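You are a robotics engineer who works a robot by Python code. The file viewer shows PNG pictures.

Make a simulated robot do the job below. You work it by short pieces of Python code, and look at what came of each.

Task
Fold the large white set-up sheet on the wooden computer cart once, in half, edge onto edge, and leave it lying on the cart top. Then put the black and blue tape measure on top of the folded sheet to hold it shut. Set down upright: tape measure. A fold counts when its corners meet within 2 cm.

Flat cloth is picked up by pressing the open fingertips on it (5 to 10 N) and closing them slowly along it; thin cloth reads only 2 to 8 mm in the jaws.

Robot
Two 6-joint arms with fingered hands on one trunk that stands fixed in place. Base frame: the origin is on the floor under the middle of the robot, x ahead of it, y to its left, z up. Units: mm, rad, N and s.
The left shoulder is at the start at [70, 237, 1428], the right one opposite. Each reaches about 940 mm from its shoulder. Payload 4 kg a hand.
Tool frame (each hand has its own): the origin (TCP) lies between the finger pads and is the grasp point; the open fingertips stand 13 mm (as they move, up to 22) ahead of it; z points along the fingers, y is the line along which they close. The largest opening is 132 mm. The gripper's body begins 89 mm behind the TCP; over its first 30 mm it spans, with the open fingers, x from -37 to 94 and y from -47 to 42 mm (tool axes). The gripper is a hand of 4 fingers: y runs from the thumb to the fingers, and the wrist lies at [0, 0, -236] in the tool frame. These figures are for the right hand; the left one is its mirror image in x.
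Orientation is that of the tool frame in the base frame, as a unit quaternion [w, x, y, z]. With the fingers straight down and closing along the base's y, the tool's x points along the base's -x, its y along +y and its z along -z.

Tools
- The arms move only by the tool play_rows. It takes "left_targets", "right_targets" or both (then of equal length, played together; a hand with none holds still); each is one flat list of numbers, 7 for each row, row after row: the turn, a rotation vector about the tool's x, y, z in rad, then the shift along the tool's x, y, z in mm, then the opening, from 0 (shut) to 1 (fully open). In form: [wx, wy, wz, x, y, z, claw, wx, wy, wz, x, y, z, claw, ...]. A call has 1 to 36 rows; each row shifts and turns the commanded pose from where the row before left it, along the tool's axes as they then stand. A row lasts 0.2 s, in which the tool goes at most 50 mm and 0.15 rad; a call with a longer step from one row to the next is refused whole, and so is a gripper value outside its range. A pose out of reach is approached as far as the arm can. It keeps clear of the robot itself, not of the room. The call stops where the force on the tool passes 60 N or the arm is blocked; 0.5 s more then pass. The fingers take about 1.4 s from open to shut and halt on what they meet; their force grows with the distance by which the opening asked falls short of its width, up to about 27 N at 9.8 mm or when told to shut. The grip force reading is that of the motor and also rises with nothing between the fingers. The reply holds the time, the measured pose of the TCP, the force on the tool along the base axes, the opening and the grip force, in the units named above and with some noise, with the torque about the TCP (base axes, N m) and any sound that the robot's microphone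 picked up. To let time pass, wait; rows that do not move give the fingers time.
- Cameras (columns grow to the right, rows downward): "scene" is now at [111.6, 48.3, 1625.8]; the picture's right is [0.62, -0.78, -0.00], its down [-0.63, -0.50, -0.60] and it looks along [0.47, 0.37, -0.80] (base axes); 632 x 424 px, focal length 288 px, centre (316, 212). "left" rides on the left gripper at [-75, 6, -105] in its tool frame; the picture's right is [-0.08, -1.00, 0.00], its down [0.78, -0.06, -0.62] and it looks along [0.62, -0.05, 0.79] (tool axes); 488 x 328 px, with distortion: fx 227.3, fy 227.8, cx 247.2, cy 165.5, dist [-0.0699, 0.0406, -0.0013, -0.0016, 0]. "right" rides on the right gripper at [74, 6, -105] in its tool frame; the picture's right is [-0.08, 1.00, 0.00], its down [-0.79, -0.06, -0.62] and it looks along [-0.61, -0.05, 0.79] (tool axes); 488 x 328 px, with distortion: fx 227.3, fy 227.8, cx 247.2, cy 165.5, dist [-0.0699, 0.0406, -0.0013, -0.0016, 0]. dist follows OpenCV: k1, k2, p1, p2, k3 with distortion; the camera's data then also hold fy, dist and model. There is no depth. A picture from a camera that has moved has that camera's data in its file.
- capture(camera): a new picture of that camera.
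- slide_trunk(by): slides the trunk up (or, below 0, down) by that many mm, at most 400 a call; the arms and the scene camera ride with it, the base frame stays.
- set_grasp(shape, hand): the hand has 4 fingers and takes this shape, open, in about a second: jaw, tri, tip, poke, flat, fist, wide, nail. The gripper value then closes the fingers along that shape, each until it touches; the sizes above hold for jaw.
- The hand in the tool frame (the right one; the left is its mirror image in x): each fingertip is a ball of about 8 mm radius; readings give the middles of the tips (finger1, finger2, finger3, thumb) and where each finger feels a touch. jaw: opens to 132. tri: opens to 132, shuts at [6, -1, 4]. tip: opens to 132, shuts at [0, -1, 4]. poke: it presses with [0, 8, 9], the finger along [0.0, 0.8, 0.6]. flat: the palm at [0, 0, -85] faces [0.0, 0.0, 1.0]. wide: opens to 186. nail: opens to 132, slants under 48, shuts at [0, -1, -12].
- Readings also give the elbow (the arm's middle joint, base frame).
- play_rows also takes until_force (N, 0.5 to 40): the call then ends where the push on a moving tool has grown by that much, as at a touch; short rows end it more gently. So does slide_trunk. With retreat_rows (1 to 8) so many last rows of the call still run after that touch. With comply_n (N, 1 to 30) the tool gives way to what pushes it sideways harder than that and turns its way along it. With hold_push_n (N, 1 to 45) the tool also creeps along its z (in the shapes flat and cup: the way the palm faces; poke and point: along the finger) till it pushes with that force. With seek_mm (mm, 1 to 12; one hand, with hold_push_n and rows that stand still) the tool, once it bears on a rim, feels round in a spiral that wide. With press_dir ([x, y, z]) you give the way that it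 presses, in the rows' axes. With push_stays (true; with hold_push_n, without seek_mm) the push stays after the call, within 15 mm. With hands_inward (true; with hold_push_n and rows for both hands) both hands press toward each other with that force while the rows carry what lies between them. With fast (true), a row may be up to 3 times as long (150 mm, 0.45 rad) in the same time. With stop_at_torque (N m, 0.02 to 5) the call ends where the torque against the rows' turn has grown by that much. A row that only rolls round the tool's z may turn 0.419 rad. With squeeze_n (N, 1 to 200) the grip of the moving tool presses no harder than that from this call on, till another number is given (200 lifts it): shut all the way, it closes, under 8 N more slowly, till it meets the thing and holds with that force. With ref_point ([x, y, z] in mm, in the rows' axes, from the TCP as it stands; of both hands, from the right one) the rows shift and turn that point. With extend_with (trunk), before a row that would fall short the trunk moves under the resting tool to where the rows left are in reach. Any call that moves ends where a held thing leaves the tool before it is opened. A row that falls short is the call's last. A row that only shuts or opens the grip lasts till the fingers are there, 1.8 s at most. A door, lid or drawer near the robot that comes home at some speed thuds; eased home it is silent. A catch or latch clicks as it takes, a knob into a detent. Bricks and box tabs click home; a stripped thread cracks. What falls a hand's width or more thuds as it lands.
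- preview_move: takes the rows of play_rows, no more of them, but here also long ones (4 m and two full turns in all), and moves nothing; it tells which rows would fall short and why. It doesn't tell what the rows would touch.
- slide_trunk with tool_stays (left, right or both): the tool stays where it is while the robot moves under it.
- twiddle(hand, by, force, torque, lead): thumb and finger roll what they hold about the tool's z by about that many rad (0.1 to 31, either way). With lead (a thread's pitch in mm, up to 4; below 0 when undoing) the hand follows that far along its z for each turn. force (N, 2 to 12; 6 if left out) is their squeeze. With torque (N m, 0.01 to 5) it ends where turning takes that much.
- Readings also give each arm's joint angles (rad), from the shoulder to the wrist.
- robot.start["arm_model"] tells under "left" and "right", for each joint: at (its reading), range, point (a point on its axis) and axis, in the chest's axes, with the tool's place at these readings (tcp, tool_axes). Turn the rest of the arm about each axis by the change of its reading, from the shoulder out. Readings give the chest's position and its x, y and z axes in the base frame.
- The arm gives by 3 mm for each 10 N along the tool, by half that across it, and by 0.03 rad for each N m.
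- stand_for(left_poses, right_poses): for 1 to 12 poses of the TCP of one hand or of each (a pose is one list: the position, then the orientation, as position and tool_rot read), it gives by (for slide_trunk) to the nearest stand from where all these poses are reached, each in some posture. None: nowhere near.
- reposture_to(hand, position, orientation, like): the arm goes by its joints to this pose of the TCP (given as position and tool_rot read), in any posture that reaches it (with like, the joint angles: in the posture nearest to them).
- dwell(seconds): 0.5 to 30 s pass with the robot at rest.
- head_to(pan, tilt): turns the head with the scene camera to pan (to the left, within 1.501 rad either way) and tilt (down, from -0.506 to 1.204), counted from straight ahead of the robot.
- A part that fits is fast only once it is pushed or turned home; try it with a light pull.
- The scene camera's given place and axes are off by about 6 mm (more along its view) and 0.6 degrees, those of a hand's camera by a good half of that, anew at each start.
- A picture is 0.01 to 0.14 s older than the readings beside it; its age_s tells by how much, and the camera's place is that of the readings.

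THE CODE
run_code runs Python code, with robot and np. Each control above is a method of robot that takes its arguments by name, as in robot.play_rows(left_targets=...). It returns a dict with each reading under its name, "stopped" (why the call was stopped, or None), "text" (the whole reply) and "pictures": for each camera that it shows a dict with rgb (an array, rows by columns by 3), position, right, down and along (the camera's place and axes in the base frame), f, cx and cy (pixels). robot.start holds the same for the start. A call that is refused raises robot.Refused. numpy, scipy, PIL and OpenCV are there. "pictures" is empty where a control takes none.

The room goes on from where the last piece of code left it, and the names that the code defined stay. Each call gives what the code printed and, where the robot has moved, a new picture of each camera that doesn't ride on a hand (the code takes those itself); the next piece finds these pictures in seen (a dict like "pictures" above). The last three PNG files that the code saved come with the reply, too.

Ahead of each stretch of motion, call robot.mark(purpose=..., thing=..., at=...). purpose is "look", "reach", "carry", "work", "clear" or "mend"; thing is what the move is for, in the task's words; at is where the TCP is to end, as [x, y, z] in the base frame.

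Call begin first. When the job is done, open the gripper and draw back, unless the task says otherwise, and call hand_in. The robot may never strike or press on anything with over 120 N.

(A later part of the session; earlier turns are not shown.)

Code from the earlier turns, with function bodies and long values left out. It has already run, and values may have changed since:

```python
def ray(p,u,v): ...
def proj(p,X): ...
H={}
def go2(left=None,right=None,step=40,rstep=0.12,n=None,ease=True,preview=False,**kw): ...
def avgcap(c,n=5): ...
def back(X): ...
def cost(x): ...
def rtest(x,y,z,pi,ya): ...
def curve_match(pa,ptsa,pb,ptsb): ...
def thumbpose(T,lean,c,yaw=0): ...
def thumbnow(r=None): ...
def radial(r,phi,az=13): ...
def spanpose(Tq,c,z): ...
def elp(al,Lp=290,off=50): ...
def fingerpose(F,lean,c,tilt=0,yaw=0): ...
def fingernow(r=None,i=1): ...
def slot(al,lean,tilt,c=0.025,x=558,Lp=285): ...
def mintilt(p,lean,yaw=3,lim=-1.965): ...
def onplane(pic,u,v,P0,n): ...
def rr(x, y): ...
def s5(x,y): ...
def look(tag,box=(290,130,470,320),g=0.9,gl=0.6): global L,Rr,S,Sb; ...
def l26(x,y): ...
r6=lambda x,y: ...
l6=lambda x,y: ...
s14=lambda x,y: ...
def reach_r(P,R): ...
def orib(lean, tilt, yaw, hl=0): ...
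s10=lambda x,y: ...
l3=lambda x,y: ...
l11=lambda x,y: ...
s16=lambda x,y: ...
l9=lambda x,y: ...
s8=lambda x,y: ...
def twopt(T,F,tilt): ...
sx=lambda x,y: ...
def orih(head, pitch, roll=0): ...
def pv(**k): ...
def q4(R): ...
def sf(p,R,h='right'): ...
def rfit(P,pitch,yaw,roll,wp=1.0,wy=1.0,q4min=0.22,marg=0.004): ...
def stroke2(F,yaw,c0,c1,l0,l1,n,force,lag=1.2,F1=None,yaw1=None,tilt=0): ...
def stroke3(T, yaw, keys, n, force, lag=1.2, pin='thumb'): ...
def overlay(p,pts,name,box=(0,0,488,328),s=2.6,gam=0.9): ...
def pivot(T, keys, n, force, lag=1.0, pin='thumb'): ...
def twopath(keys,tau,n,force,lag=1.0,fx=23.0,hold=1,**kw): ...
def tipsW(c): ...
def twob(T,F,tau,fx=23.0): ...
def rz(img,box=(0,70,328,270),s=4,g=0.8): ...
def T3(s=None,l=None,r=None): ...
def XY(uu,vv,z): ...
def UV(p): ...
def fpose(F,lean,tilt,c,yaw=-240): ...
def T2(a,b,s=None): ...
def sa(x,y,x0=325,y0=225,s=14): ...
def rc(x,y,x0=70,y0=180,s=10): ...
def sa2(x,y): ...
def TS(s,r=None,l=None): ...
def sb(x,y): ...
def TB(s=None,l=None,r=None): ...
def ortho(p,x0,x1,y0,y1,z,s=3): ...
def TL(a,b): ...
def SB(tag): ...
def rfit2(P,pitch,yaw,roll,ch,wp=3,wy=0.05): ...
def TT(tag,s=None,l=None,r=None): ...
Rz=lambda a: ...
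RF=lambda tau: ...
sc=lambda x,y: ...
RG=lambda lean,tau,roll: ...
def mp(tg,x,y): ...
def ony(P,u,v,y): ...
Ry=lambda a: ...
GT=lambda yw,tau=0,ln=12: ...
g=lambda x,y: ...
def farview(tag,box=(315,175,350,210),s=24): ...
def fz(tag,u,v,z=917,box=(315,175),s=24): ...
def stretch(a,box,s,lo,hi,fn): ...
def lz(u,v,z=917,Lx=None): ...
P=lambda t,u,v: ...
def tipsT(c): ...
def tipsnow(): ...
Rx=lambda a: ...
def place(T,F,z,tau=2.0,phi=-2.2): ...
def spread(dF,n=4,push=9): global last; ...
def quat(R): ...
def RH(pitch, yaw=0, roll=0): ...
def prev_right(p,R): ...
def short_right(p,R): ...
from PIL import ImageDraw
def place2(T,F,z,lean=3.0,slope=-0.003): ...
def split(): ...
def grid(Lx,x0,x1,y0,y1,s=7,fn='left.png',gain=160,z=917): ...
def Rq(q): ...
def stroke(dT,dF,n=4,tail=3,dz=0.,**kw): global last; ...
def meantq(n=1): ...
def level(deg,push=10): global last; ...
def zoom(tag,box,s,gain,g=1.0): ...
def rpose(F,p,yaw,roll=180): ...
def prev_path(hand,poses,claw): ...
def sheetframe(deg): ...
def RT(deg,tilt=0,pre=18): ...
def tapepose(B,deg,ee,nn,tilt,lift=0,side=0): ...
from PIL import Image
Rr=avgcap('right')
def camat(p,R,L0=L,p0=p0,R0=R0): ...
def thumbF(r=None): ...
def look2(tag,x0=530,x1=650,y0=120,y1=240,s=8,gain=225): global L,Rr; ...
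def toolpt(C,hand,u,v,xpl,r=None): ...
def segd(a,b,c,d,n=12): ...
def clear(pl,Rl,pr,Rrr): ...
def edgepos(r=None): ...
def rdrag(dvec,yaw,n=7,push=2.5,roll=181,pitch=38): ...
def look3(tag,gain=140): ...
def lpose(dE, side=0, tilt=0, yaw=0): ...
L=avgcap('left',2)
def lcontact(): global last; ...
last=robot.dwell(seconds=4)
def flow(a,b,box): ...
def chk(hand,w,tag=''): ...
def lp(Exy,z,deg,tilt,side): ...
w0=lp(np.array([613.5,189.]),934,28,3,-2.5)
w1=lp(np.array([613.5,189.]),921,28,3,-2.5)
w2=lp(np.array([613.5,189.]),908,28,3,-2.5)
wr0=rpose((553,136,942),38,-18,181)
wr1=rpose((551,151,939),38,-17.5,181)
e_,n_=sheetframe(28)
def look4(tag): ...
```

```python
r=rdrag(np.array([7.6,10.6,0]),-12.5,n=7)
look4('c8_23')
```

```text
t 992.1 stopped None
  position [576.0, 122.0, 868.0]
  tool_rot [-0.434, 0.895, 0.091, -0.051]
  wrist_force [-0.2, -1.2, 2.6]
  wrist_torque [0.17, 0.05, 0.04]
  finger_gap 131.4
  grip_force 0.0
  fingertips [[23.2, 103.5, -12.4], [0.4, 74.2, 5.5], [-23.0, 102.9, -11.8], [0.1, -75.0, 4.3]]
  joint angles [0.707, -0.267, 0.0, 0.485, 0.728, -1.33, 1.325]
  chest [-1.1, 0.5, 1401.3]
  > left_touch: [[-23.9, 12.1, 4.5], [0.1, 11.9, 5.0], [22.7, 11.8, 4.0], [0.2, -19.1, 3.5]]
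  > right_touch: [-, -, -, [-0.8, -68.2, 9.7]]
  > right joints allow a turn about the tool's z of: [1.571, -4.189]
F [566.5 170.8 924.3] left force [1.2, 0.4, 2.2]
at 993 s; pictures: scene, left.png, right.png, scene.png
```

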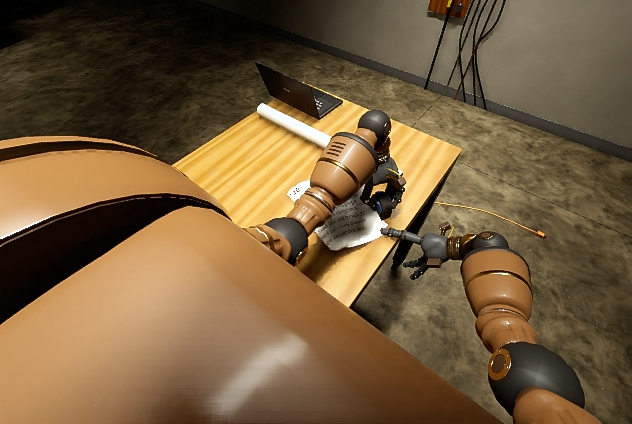

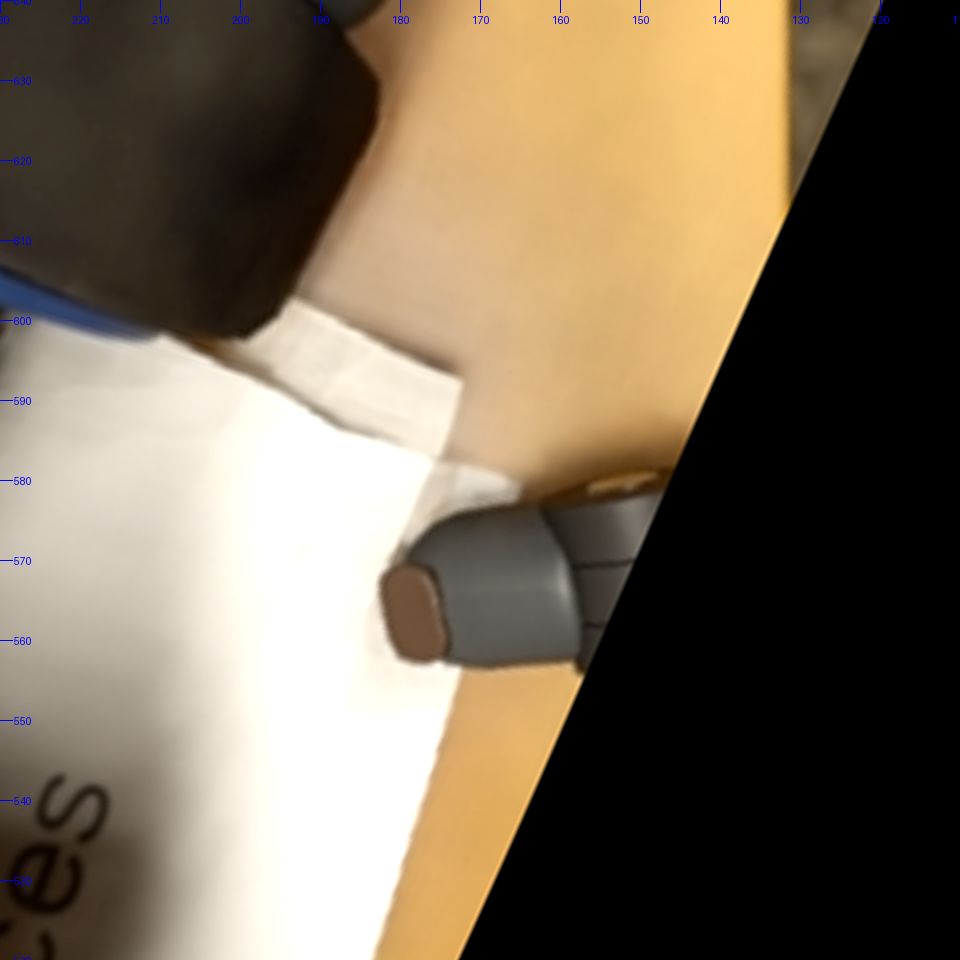

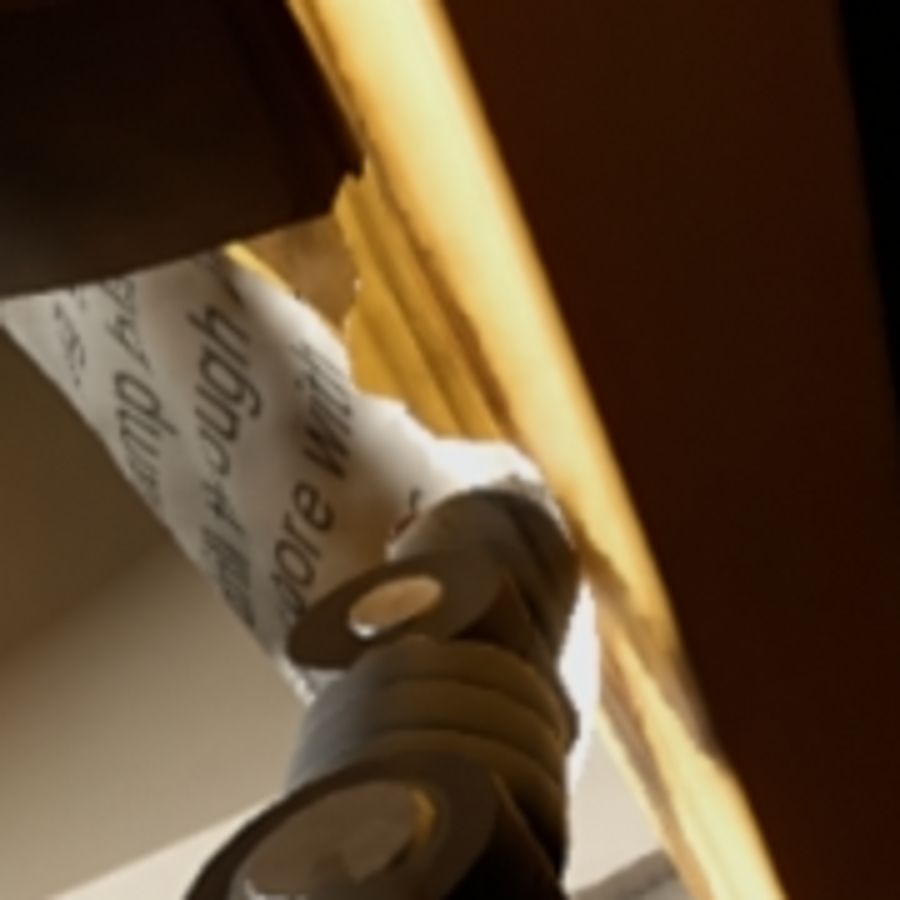

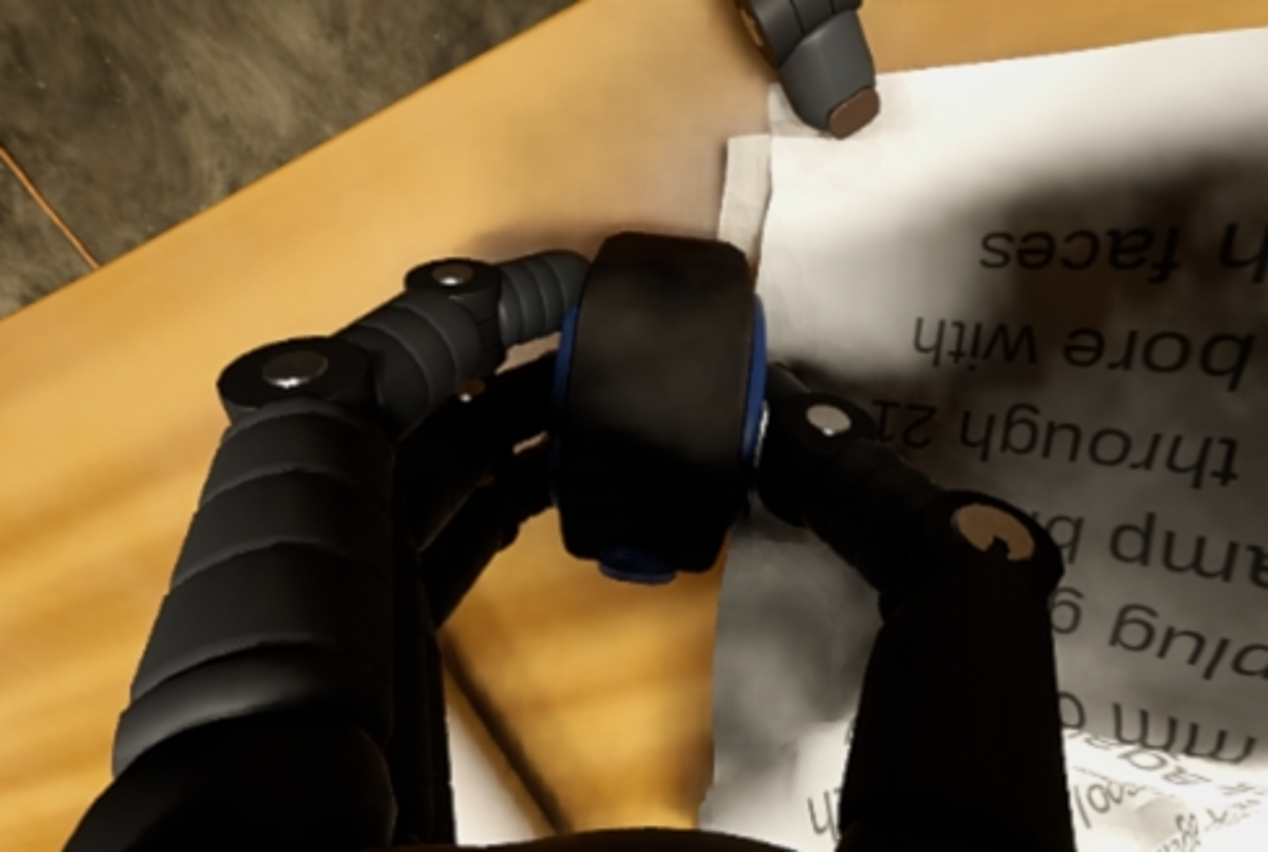

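```python
def lr(ul,vl,ur,vr):
    o1,d1=ray(L,ul/2.6-.5,vl/2.6-.5);o2,d2=ray(Rr,20+ur/5-.5,40+vr/5-.5)
    t=np.linalg.lstsq(np.c_[d1,-d2],o2-o1,rcond=None)[0];a=o1+d1*t[0];b=o2+d2*t[1]
    return a.round(1),(a-b).round(1)
print('A corner',lr(728,137,355,385),lr(728,137,345,322),lr(728,137,408,403))
print('B corner',lr(770,88,525,458))
for p in [(592.7,171,916),(592.7,171,921),(592.7,171,926),(579.5,164,916),(579.5,164,921),(601,194,915.5)]:
    print(p,((proj(Rr,np.array(p)-[3.5,0,0])+.5-[20,40])*5).round(0))
a=Rr['rgb'][60:170,55:155]
Image.fromarray(a).resize((100*9,110*9),Image.BICUBIC).save('right.png')
a=L['rgb'][10:120,260:370].astype(float)
Image.fromarray(np.clip((a-60)*1.45,0,255).astype(np.uint8)).resize((990,990),Image.BICUBIC).save('left.png')
```

```text
A corner (array([592.9, 172.6, 927.4]), array([-4.3, -2.5,  0.3])) (array([592.8, 172.4, 925.9]), array([-9.7, -5.1,  0.7])) (array([592.7, 172.3, 923.7]), array([-1.7, -1.1,  0.1]))
B corner (array([579.8, 165.6, 916.9]), array([-6. , -4.1,  1.2]))
(592.7, 171, 916) [[507. 428.]]
(592.7, 171, 921) [[460. 445.]]
(592.7, 171, 926) [[411. 463.]]
(579.5, 164, 916) [[569. 552.]]
(579.5, 164, 921) [[525. 571.]]
(601, 194, 915.5) [[420. 267.]]
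at 993 s; pictures: right.png, left.png
```

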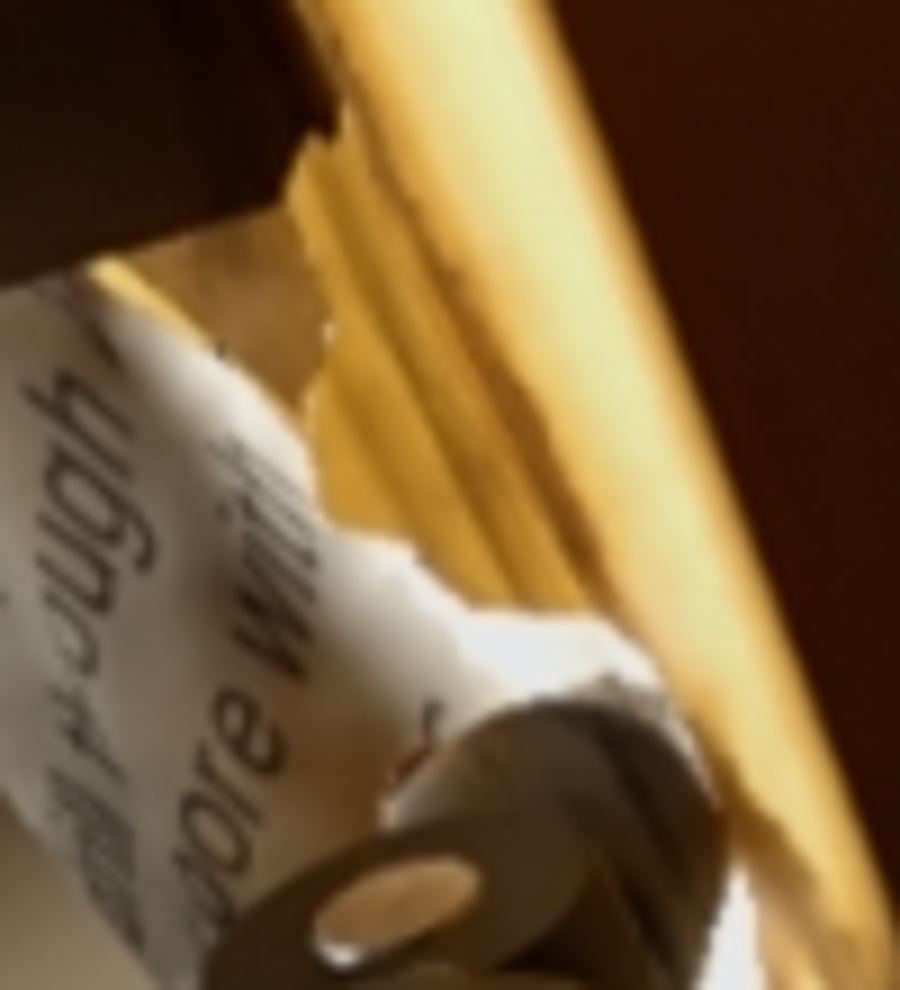

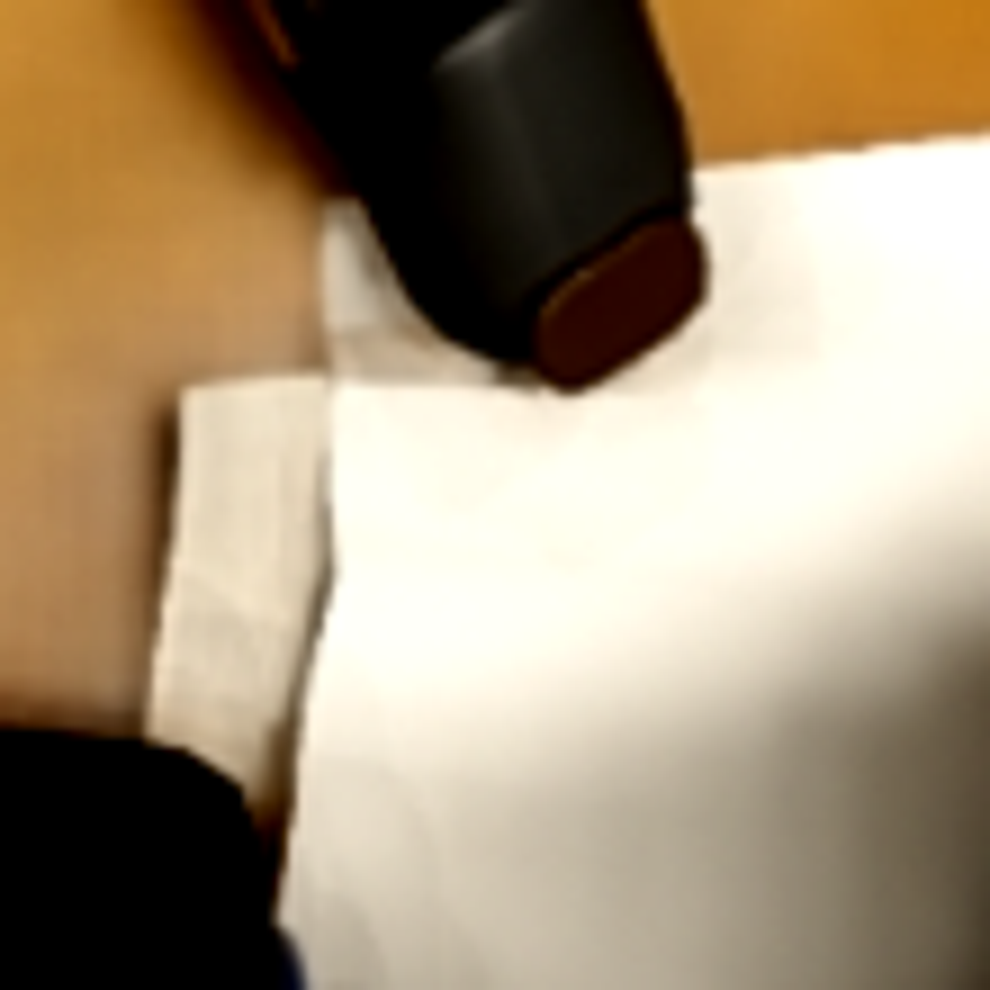

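```python
r=rdrag(np.array([-1.5,-3.7,0]),-13,n=3)
e_,n_=sheetframe(26)
robot.mark(purpose='work',thing='set-up sheet, lower corner smoothed flat with the tape measure',at=[float(v) for v in lpose(-20*e_+1*n_)[0]])
r=go2(left=[(*lpose(-10*e_+0.7*n_),0.0)],n=6,ease=False)
print(edgepos(),thumbF(),last['right_wrist_force'])
def look5(tag):
    global L,Rr
    L=avgcap('left');Rr=avgcap('right');H[tag+'l']=L;H[tag+'r']=Rr
    o=ortho(L,545,625,145,225,917,12).astype(float)
    im=Image.fromarray(np.clip((o-30)*1.2,0,255).astype(np.uint8));dr=ImageDraw.Draw(im)
    for x in range(550,626,10): dr.line([(0,(625-x)*12),(12,(625-x)*12)],fill=(0,0,255));dr.text((14,(625-x)*12-5),str(x),fill=(0,0,255))
    for y in range(150,226,10): dr.line([((225-y)*12,0),((225-y)*12,12)],fill=(0,0,255));dr.text(((225-y)*12-8,14),str(y),fill=(0,0,255))
    im.save('left.png')
    Image.fromarray(Rr['rgb'][60:170,55:155]).resize((100*9,110*9),Image.BICUBIC).save('right.png')
    Image.fromarray(L['rgb']).resize((int(488*2.6),int(328*2.6)),Image.BICUBIC).save('scene.png')
look5('c8_24')
```

```text
t 993.8 stopped None
  position [575.5, 119.5, 866.4]
  tool_rot [-0.434, 0.895, 0.09, -0.05]
  wrist_force [0.4, 0.5, 2.0]
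  wrist_torque [0.1, 0.03, -0.05]
  finger_gap 131.7
  grip_force 0.0
  fingertips [[23.2, 103.5, -12.4], [0.4, 74.2, 5.5], [-23.0, 102.9, -11.8], [-0.2, -75.9, 3.1]]
  joint angles [0.696, -0.262, 0.0, 0.504, 0.73, -1.34, 1.326]
  chest [-0.8, 0.6, 1401.3]
  > left_touch: [[-22.0, 11.7, 3.8], [0.3, 11.8, 5.7], [23.1, 12.4, 4.0], [0.1, -20.3, 3.1]]
  > right_touch: [-, -, -, [0.1, -69.0, 9.1]]
  > right joints allow a turn about the tool's z of: [1.571, -4.189]
F [565.9 167.9 924.1] left force [1.8, 0.0, 2.3]
t 995.5 stopped None
  position [622.0, 208.8, 958.0]
  tool_rot [0.129, 0.845, 0.512, -0.077]
  wrist_force [0.5, 1.0, 1.4]
  wrist_torque [-0.01, 0.05, -0.03]
  finger_gap 27.8
  grip_force 27.1
  fingertips [[-23.0, 17.8, 5.2], [0.4, 18.3, 5.7], [22.7, 18.5, 5.3], [-0.2, -25.6, 2.9]]
  joint angles [0.559, 0.087, 0.0, 1.295, 0.389, -1.847, -0.419]
  chest [-0.6, 0.8, 1401.3]
  > left_touch: [[-22.6, 12.0, 3.5], [0.1, 12.3, 5.7], [22.9, 11.9, 4.0], [0.3, -19.9, 2.8]]
  > right_touch: [-, -, -, [0.6, -68.9, 9.2]]
  > left joints allow a turn about the tool's z of: [2.443, -3.316]
[607.24 181.4  916.41] [565.84 168.06 924.46] [0.4, 0.0, 1.8]
at 996 s; pictures: scene, left.png, right.png, scene.png
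```

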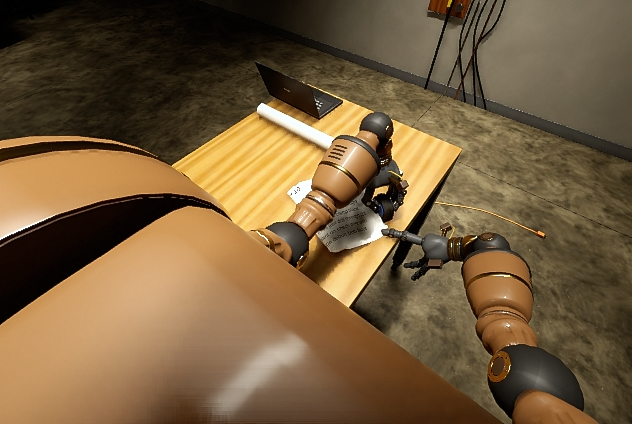

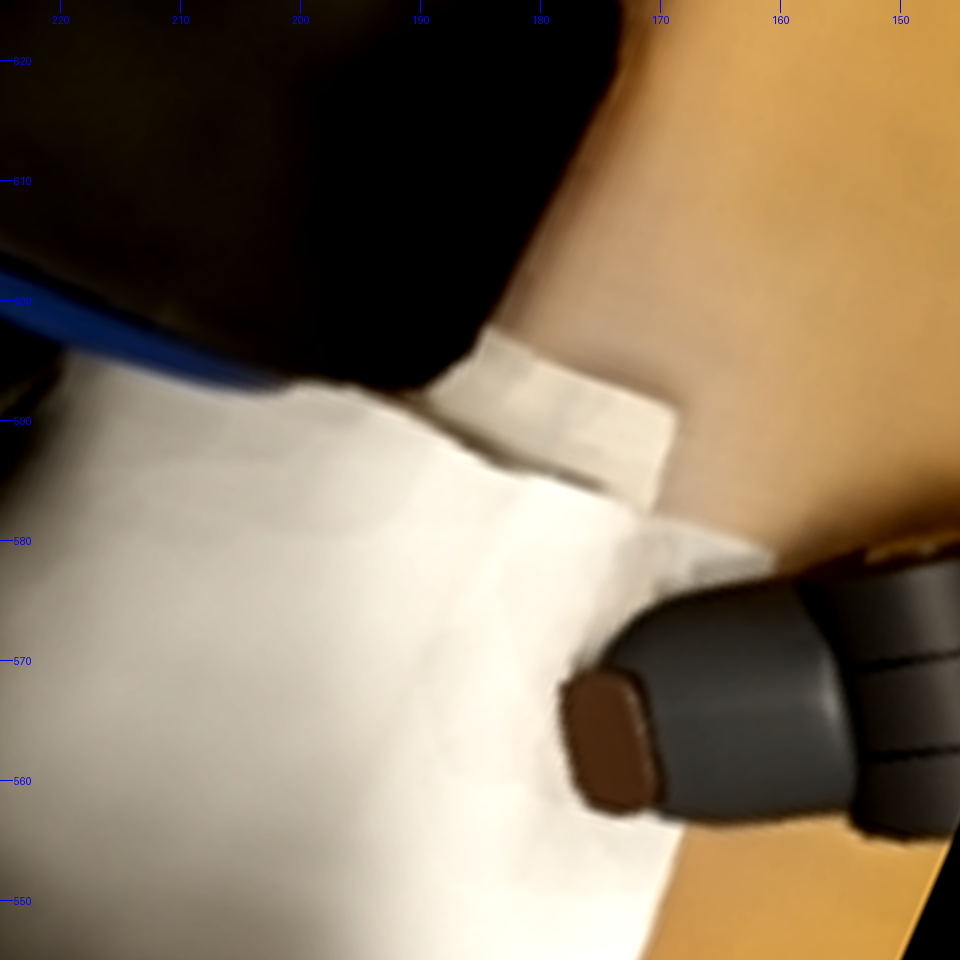

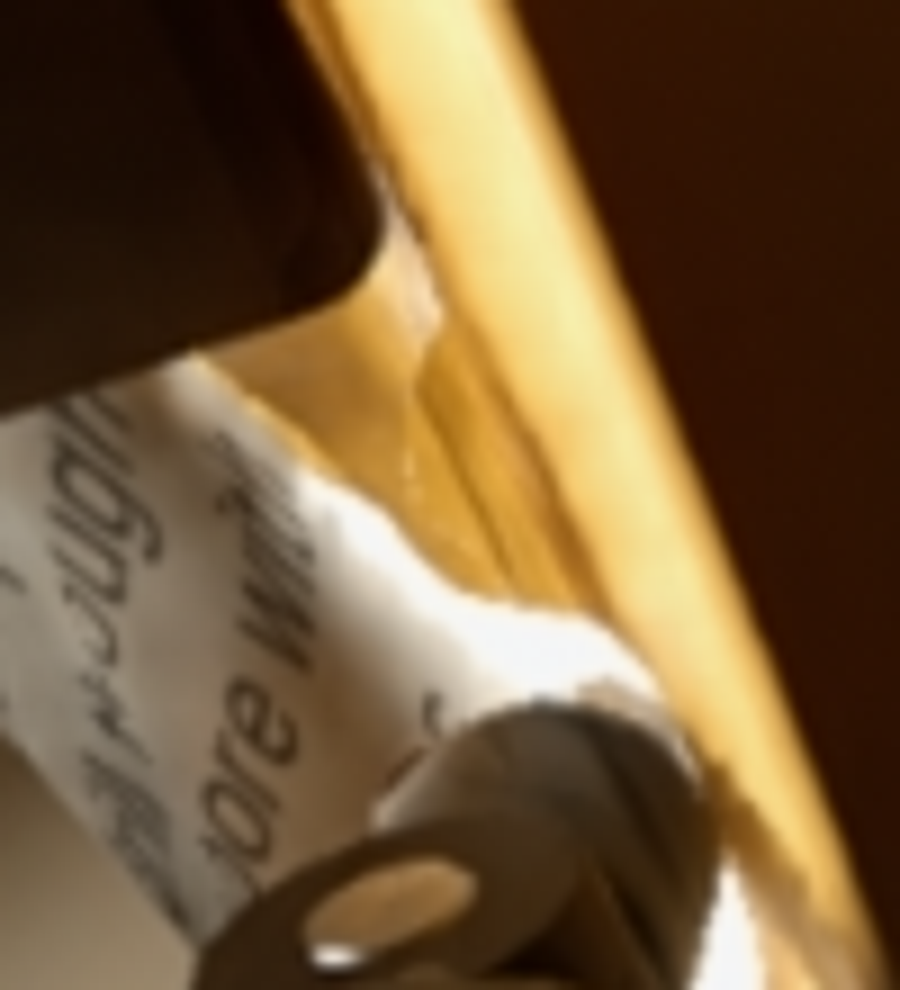

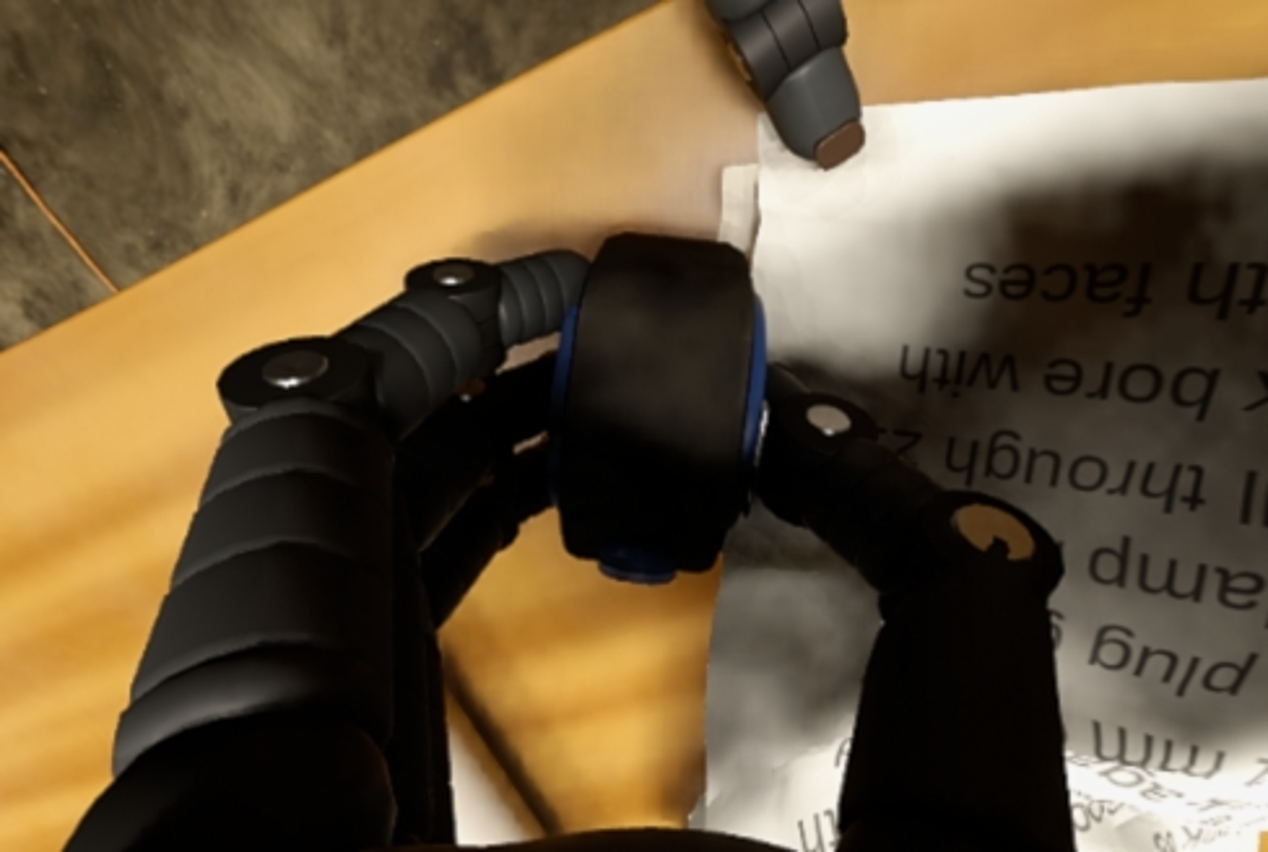

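```python
r=go2(left=[(*lpose(-11*e_+0*n_),0.0)],n=6,ease=False)
print(edgepos(),thumbF(),last['right_wrist_force'])
look5('c8_25')
```

```text
t 997.0 stopped None
  position [617.6, 198.3, 957.1]
  tool_rot [0.129, 0.845, 0.514, -0.076]
  wrist_force [0.9, 0.4, 0.6]
  wrist_torque [-0.01, 0.04, -0.02]
  finger_gap 27.8
  grip_force 27.4
  fingertips [[-23.0, 17.8, 5.2], [0.4, 18.3, 5.7], [22.7, 18.5, 5.3], [-0.2, -25.6, 2.9]]
  joint angles [0.539, 0.066, 0.0, 1.328, 0.375, -1.857, -0.407]
  chest [-0.7, 0.7, 1401.3]
  > left_touch: [[-23.2, 13.0, 4.5], [-0.2, 11.7, 5.1], [23.5, 11.9, 3.5], [0.5, -20.3, 3.2]]
  > right_touch: [-, -, -, [0.3, -68.9, 8.8]]
  > left joints allow a turn about the tool's z of: [2.443, -3.316]
[602.99 170.9  915.46] [565.84 167.96 924.46] [0.2, 0.8, 2.9]
at 997 s; pictures: scene, left.png, right.png, scene.png
```

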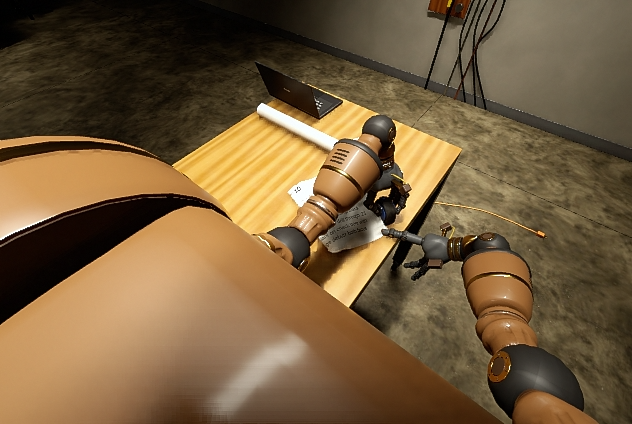

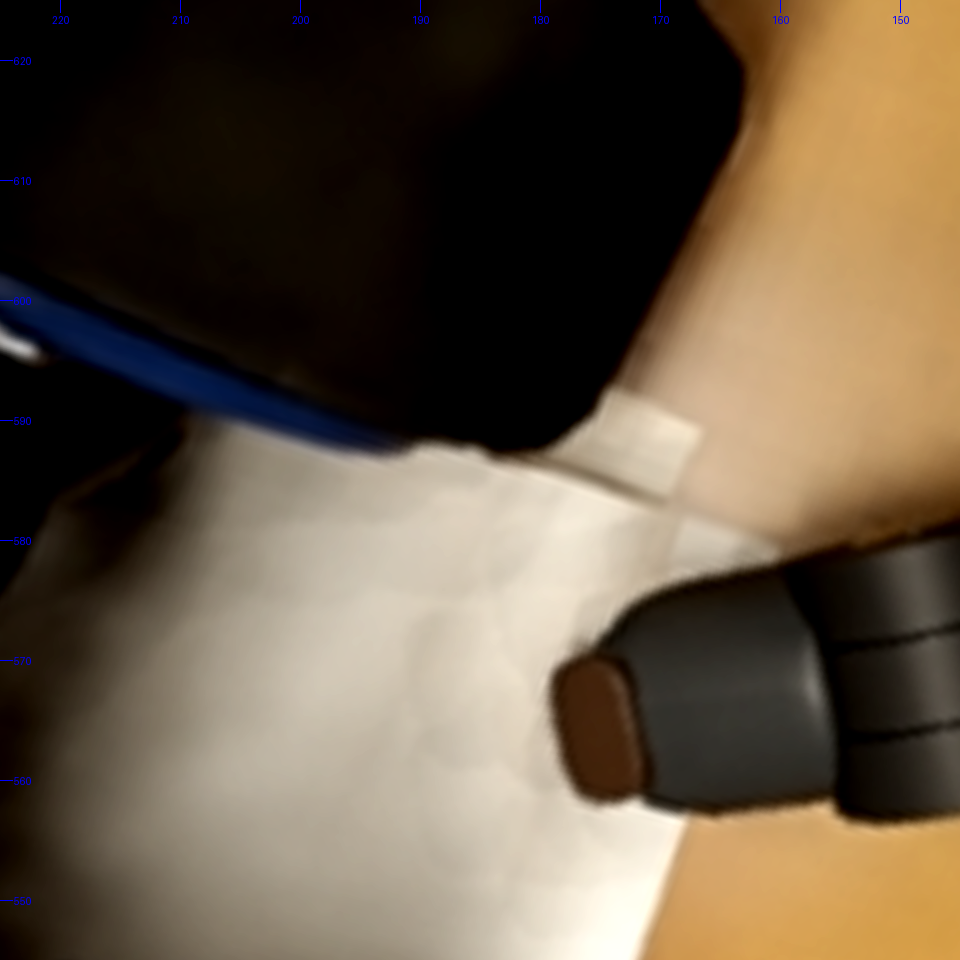

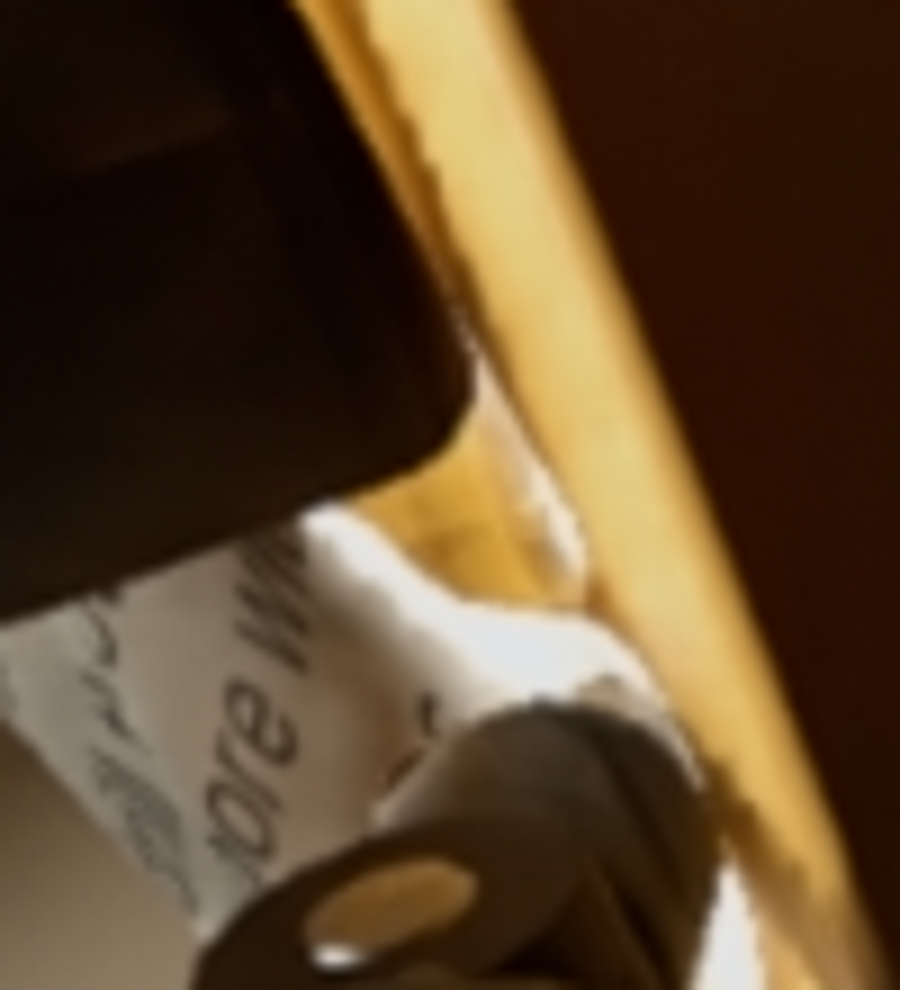

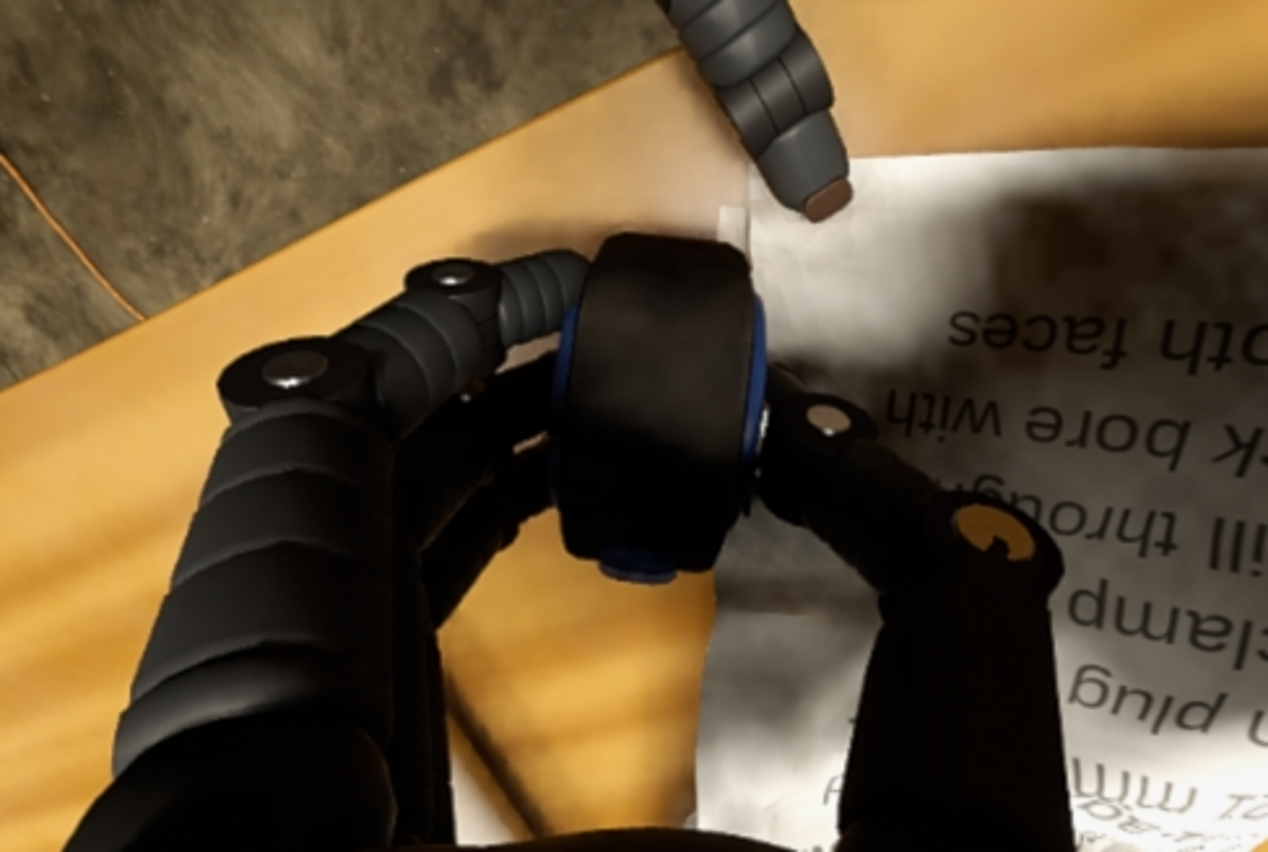

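```python
qR=np.array(last['right_joint angles'])
for yaw in (-12,-13): chk('right',rpose((570,178,924.5),38,yaw,181))
robot.mark(purpose='work',thing='set-up sheet, upper corner pushed onto the lower corner',at=[float(v) for v in rpose((570,178,924.5),38,-12.7,181)[0]])
r=rdrag(np.array([4.0,9.3,0]),-12.7,n=9,push=1.8)
look5('c8_26')
```

```text
[579. 129. 867.] err 0.0 [ 0.74 -0.27  0.    0.41  0.74 -1.29  1.31] m 0.011
 [580. 129. 867.] err 0.0 [ 0.8  -0.27  0.    0.31  0.76 -1.26  1.27] m 0.031
t 999.3 stopped None
  position [579.9, 129.4, 867.1]
  tool_rot [-0.436, 0.894, 0.092, -0.051]
  wrist_force [-0.6, -1.5, 1.7]
  wrist_torque [0.15, -0.02, 0.02]
  finger_gap 130.8
  grip_force 0.1
  fingertips [[23.2, 103.5, -12.4], [0.4, 74.2, 5.5], [-23.0, 102.9, -11.8], [0.0, -73.9, 4.1]]
  joint angles [0.756, -0.271, 0.0, 0.396, 0.747, -1.293, 1.299]
  chest [-0.7, 0.5, 1401.3]
  > left_touch: [[-23.0, 13.0, 4.2], [0.0, 12.2, 5.7], [22.3, 12.1, 4.8], [0.3, -19.9, 2.9]]
  > right_touch: [-, -, -, [-0.6, -67.1, 8.2]]
  > right joints allow a turn about the tool's z of: [1.745, -4.189]
F [570.3 177.1 922.9] left force [0.1, -0.8, 1.0]
at 1000 s; pictures: scene, left.png, right.png, scene.png
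```

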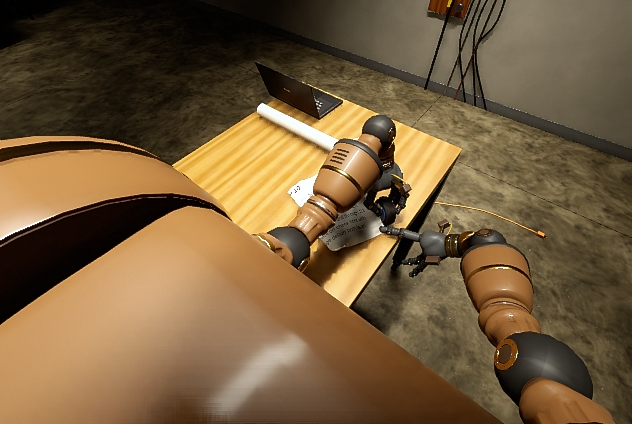

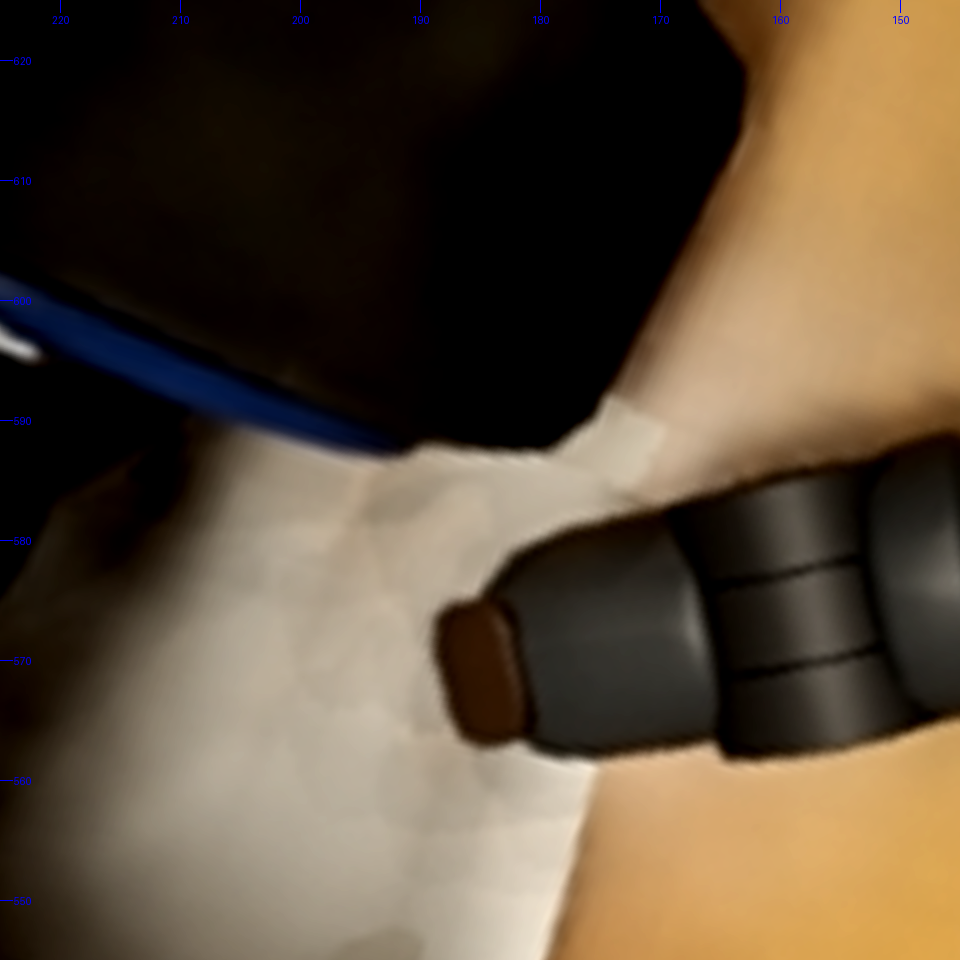

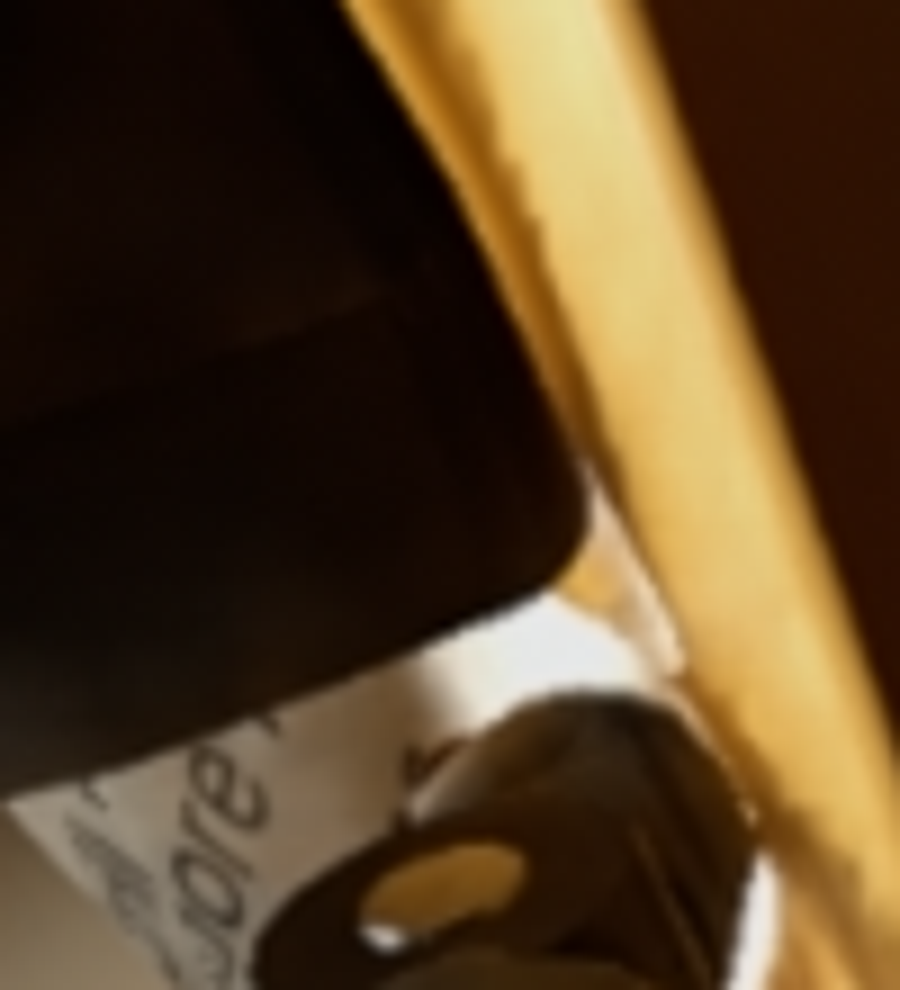

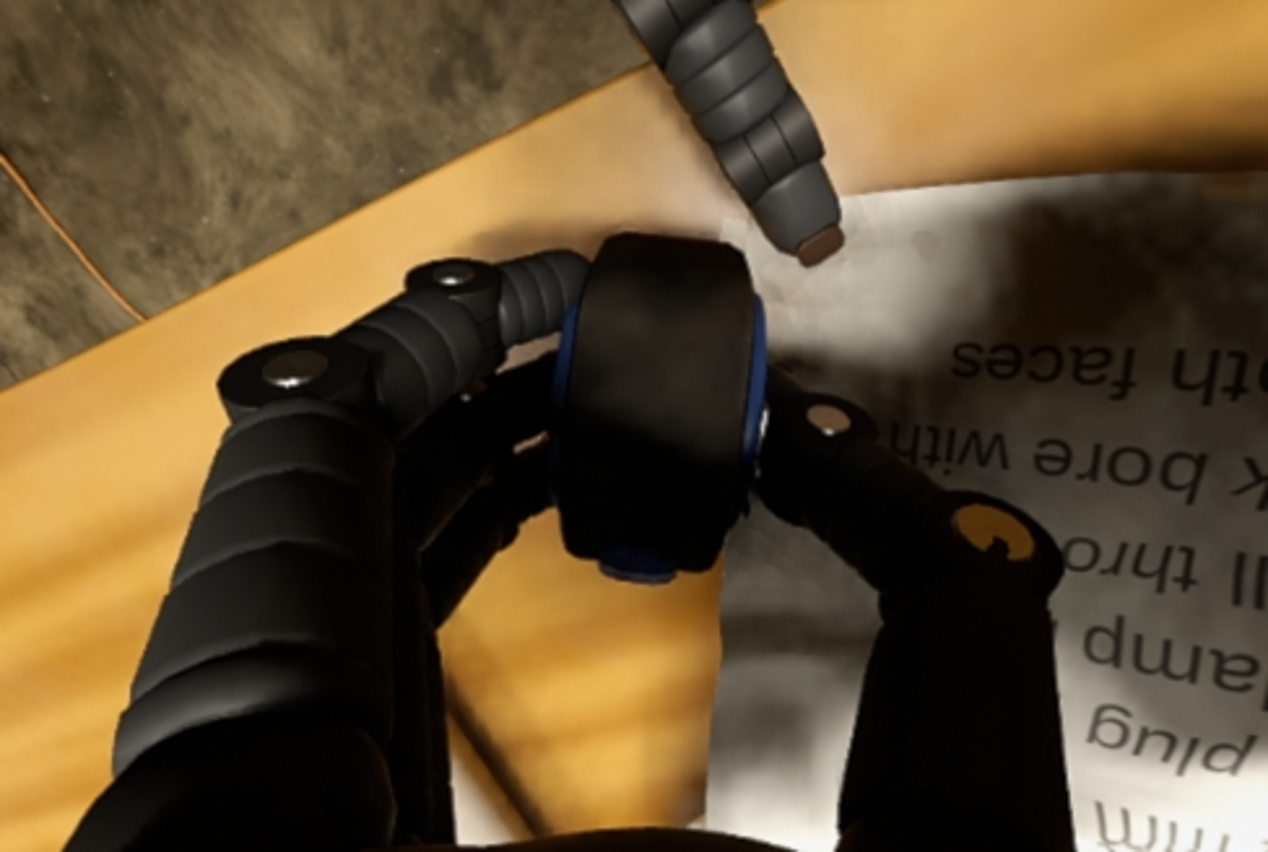

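```python
r=go2(left=[(*lpose([0,0,-1.8]),0.0)],n=2)
chk('right',rpose((572,181.5,924.5),38,-12,181))
r=rdrag(np.array([2.0,3.8,0]),-12,n=5,push=1.3)
look5('c8_27')
```

```text
t 1000.6 stopped None
  position [618.2, 198.1, 953.8]
  tool_rot [0.13, 0.846, 0.512, -0.076]
  wrist_force [2.1, 1.0, 5.1]
  wrist_torque [-0.02, 0.15, -0.03]
  finger_gap 27.9
  grip_force 27.3
  fingertips [[-23.0, 17.8, 5.2], [0.4, 18.3, 5.7], [22.7, 18.5, 5.3], [-0.2, -25.6, 2.9]]
  joint angles [0.541, 0.066, 0.0, 1.325, 0.375, -1.854, -0.408]
  chest [-0.9, 0.7, 1401.4]
  > left_touch: [[-23.7, 11.7, 4.1], [0.1, 11.3, 4.5], [23.3, 13.8, 4.2], [0.1, -21.1, 3.8]]
  > left joints allow a turn about the tool's z of: [2.443, -3.316]
 [581. 132. 867.] err 0.0 [ 0.78 -0.27  0.    0.34  0.76 -1.26  1.29] m 0.020
t 1002.4 stopped None
  position [581.8, 132.6, 869.8]
  tool_rot [-0.435, 0.895, 0.088, -0.049]
  wrist_force [-1.9, -1.0, 1.3]
  wrist_torque [0.11, 0.01, 0.05]
  finger_gap 131.2
  grip_force 0.0
  fingertips [[23.2, 103.5, -12.4], [0.4, 74.2, 5.5], [-23.0, 102.9, -11.8], [-0.1, -73.4, 4.3]]
  joint angles [0.757, -0.276, 0.0, 0.394, 0.744, -1.285, 1.309]
  chest [-1.1, 0.6, 1401.3]
  > left_touch: [[-23.3, 11.6, 4.7], [-0.9, 12.1, 4.6], [22.7, 12.4, 4.2], [0.6, -19.7, 2.7]]
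  > right joints allow a turn about the tool's z of: [1.571, -4.189]
F [572.6 180.4 924.9] left force [1.5, 0.9, 3.8]
at 1003 s; pictures: scene, left.png, right.png, scene.png
```

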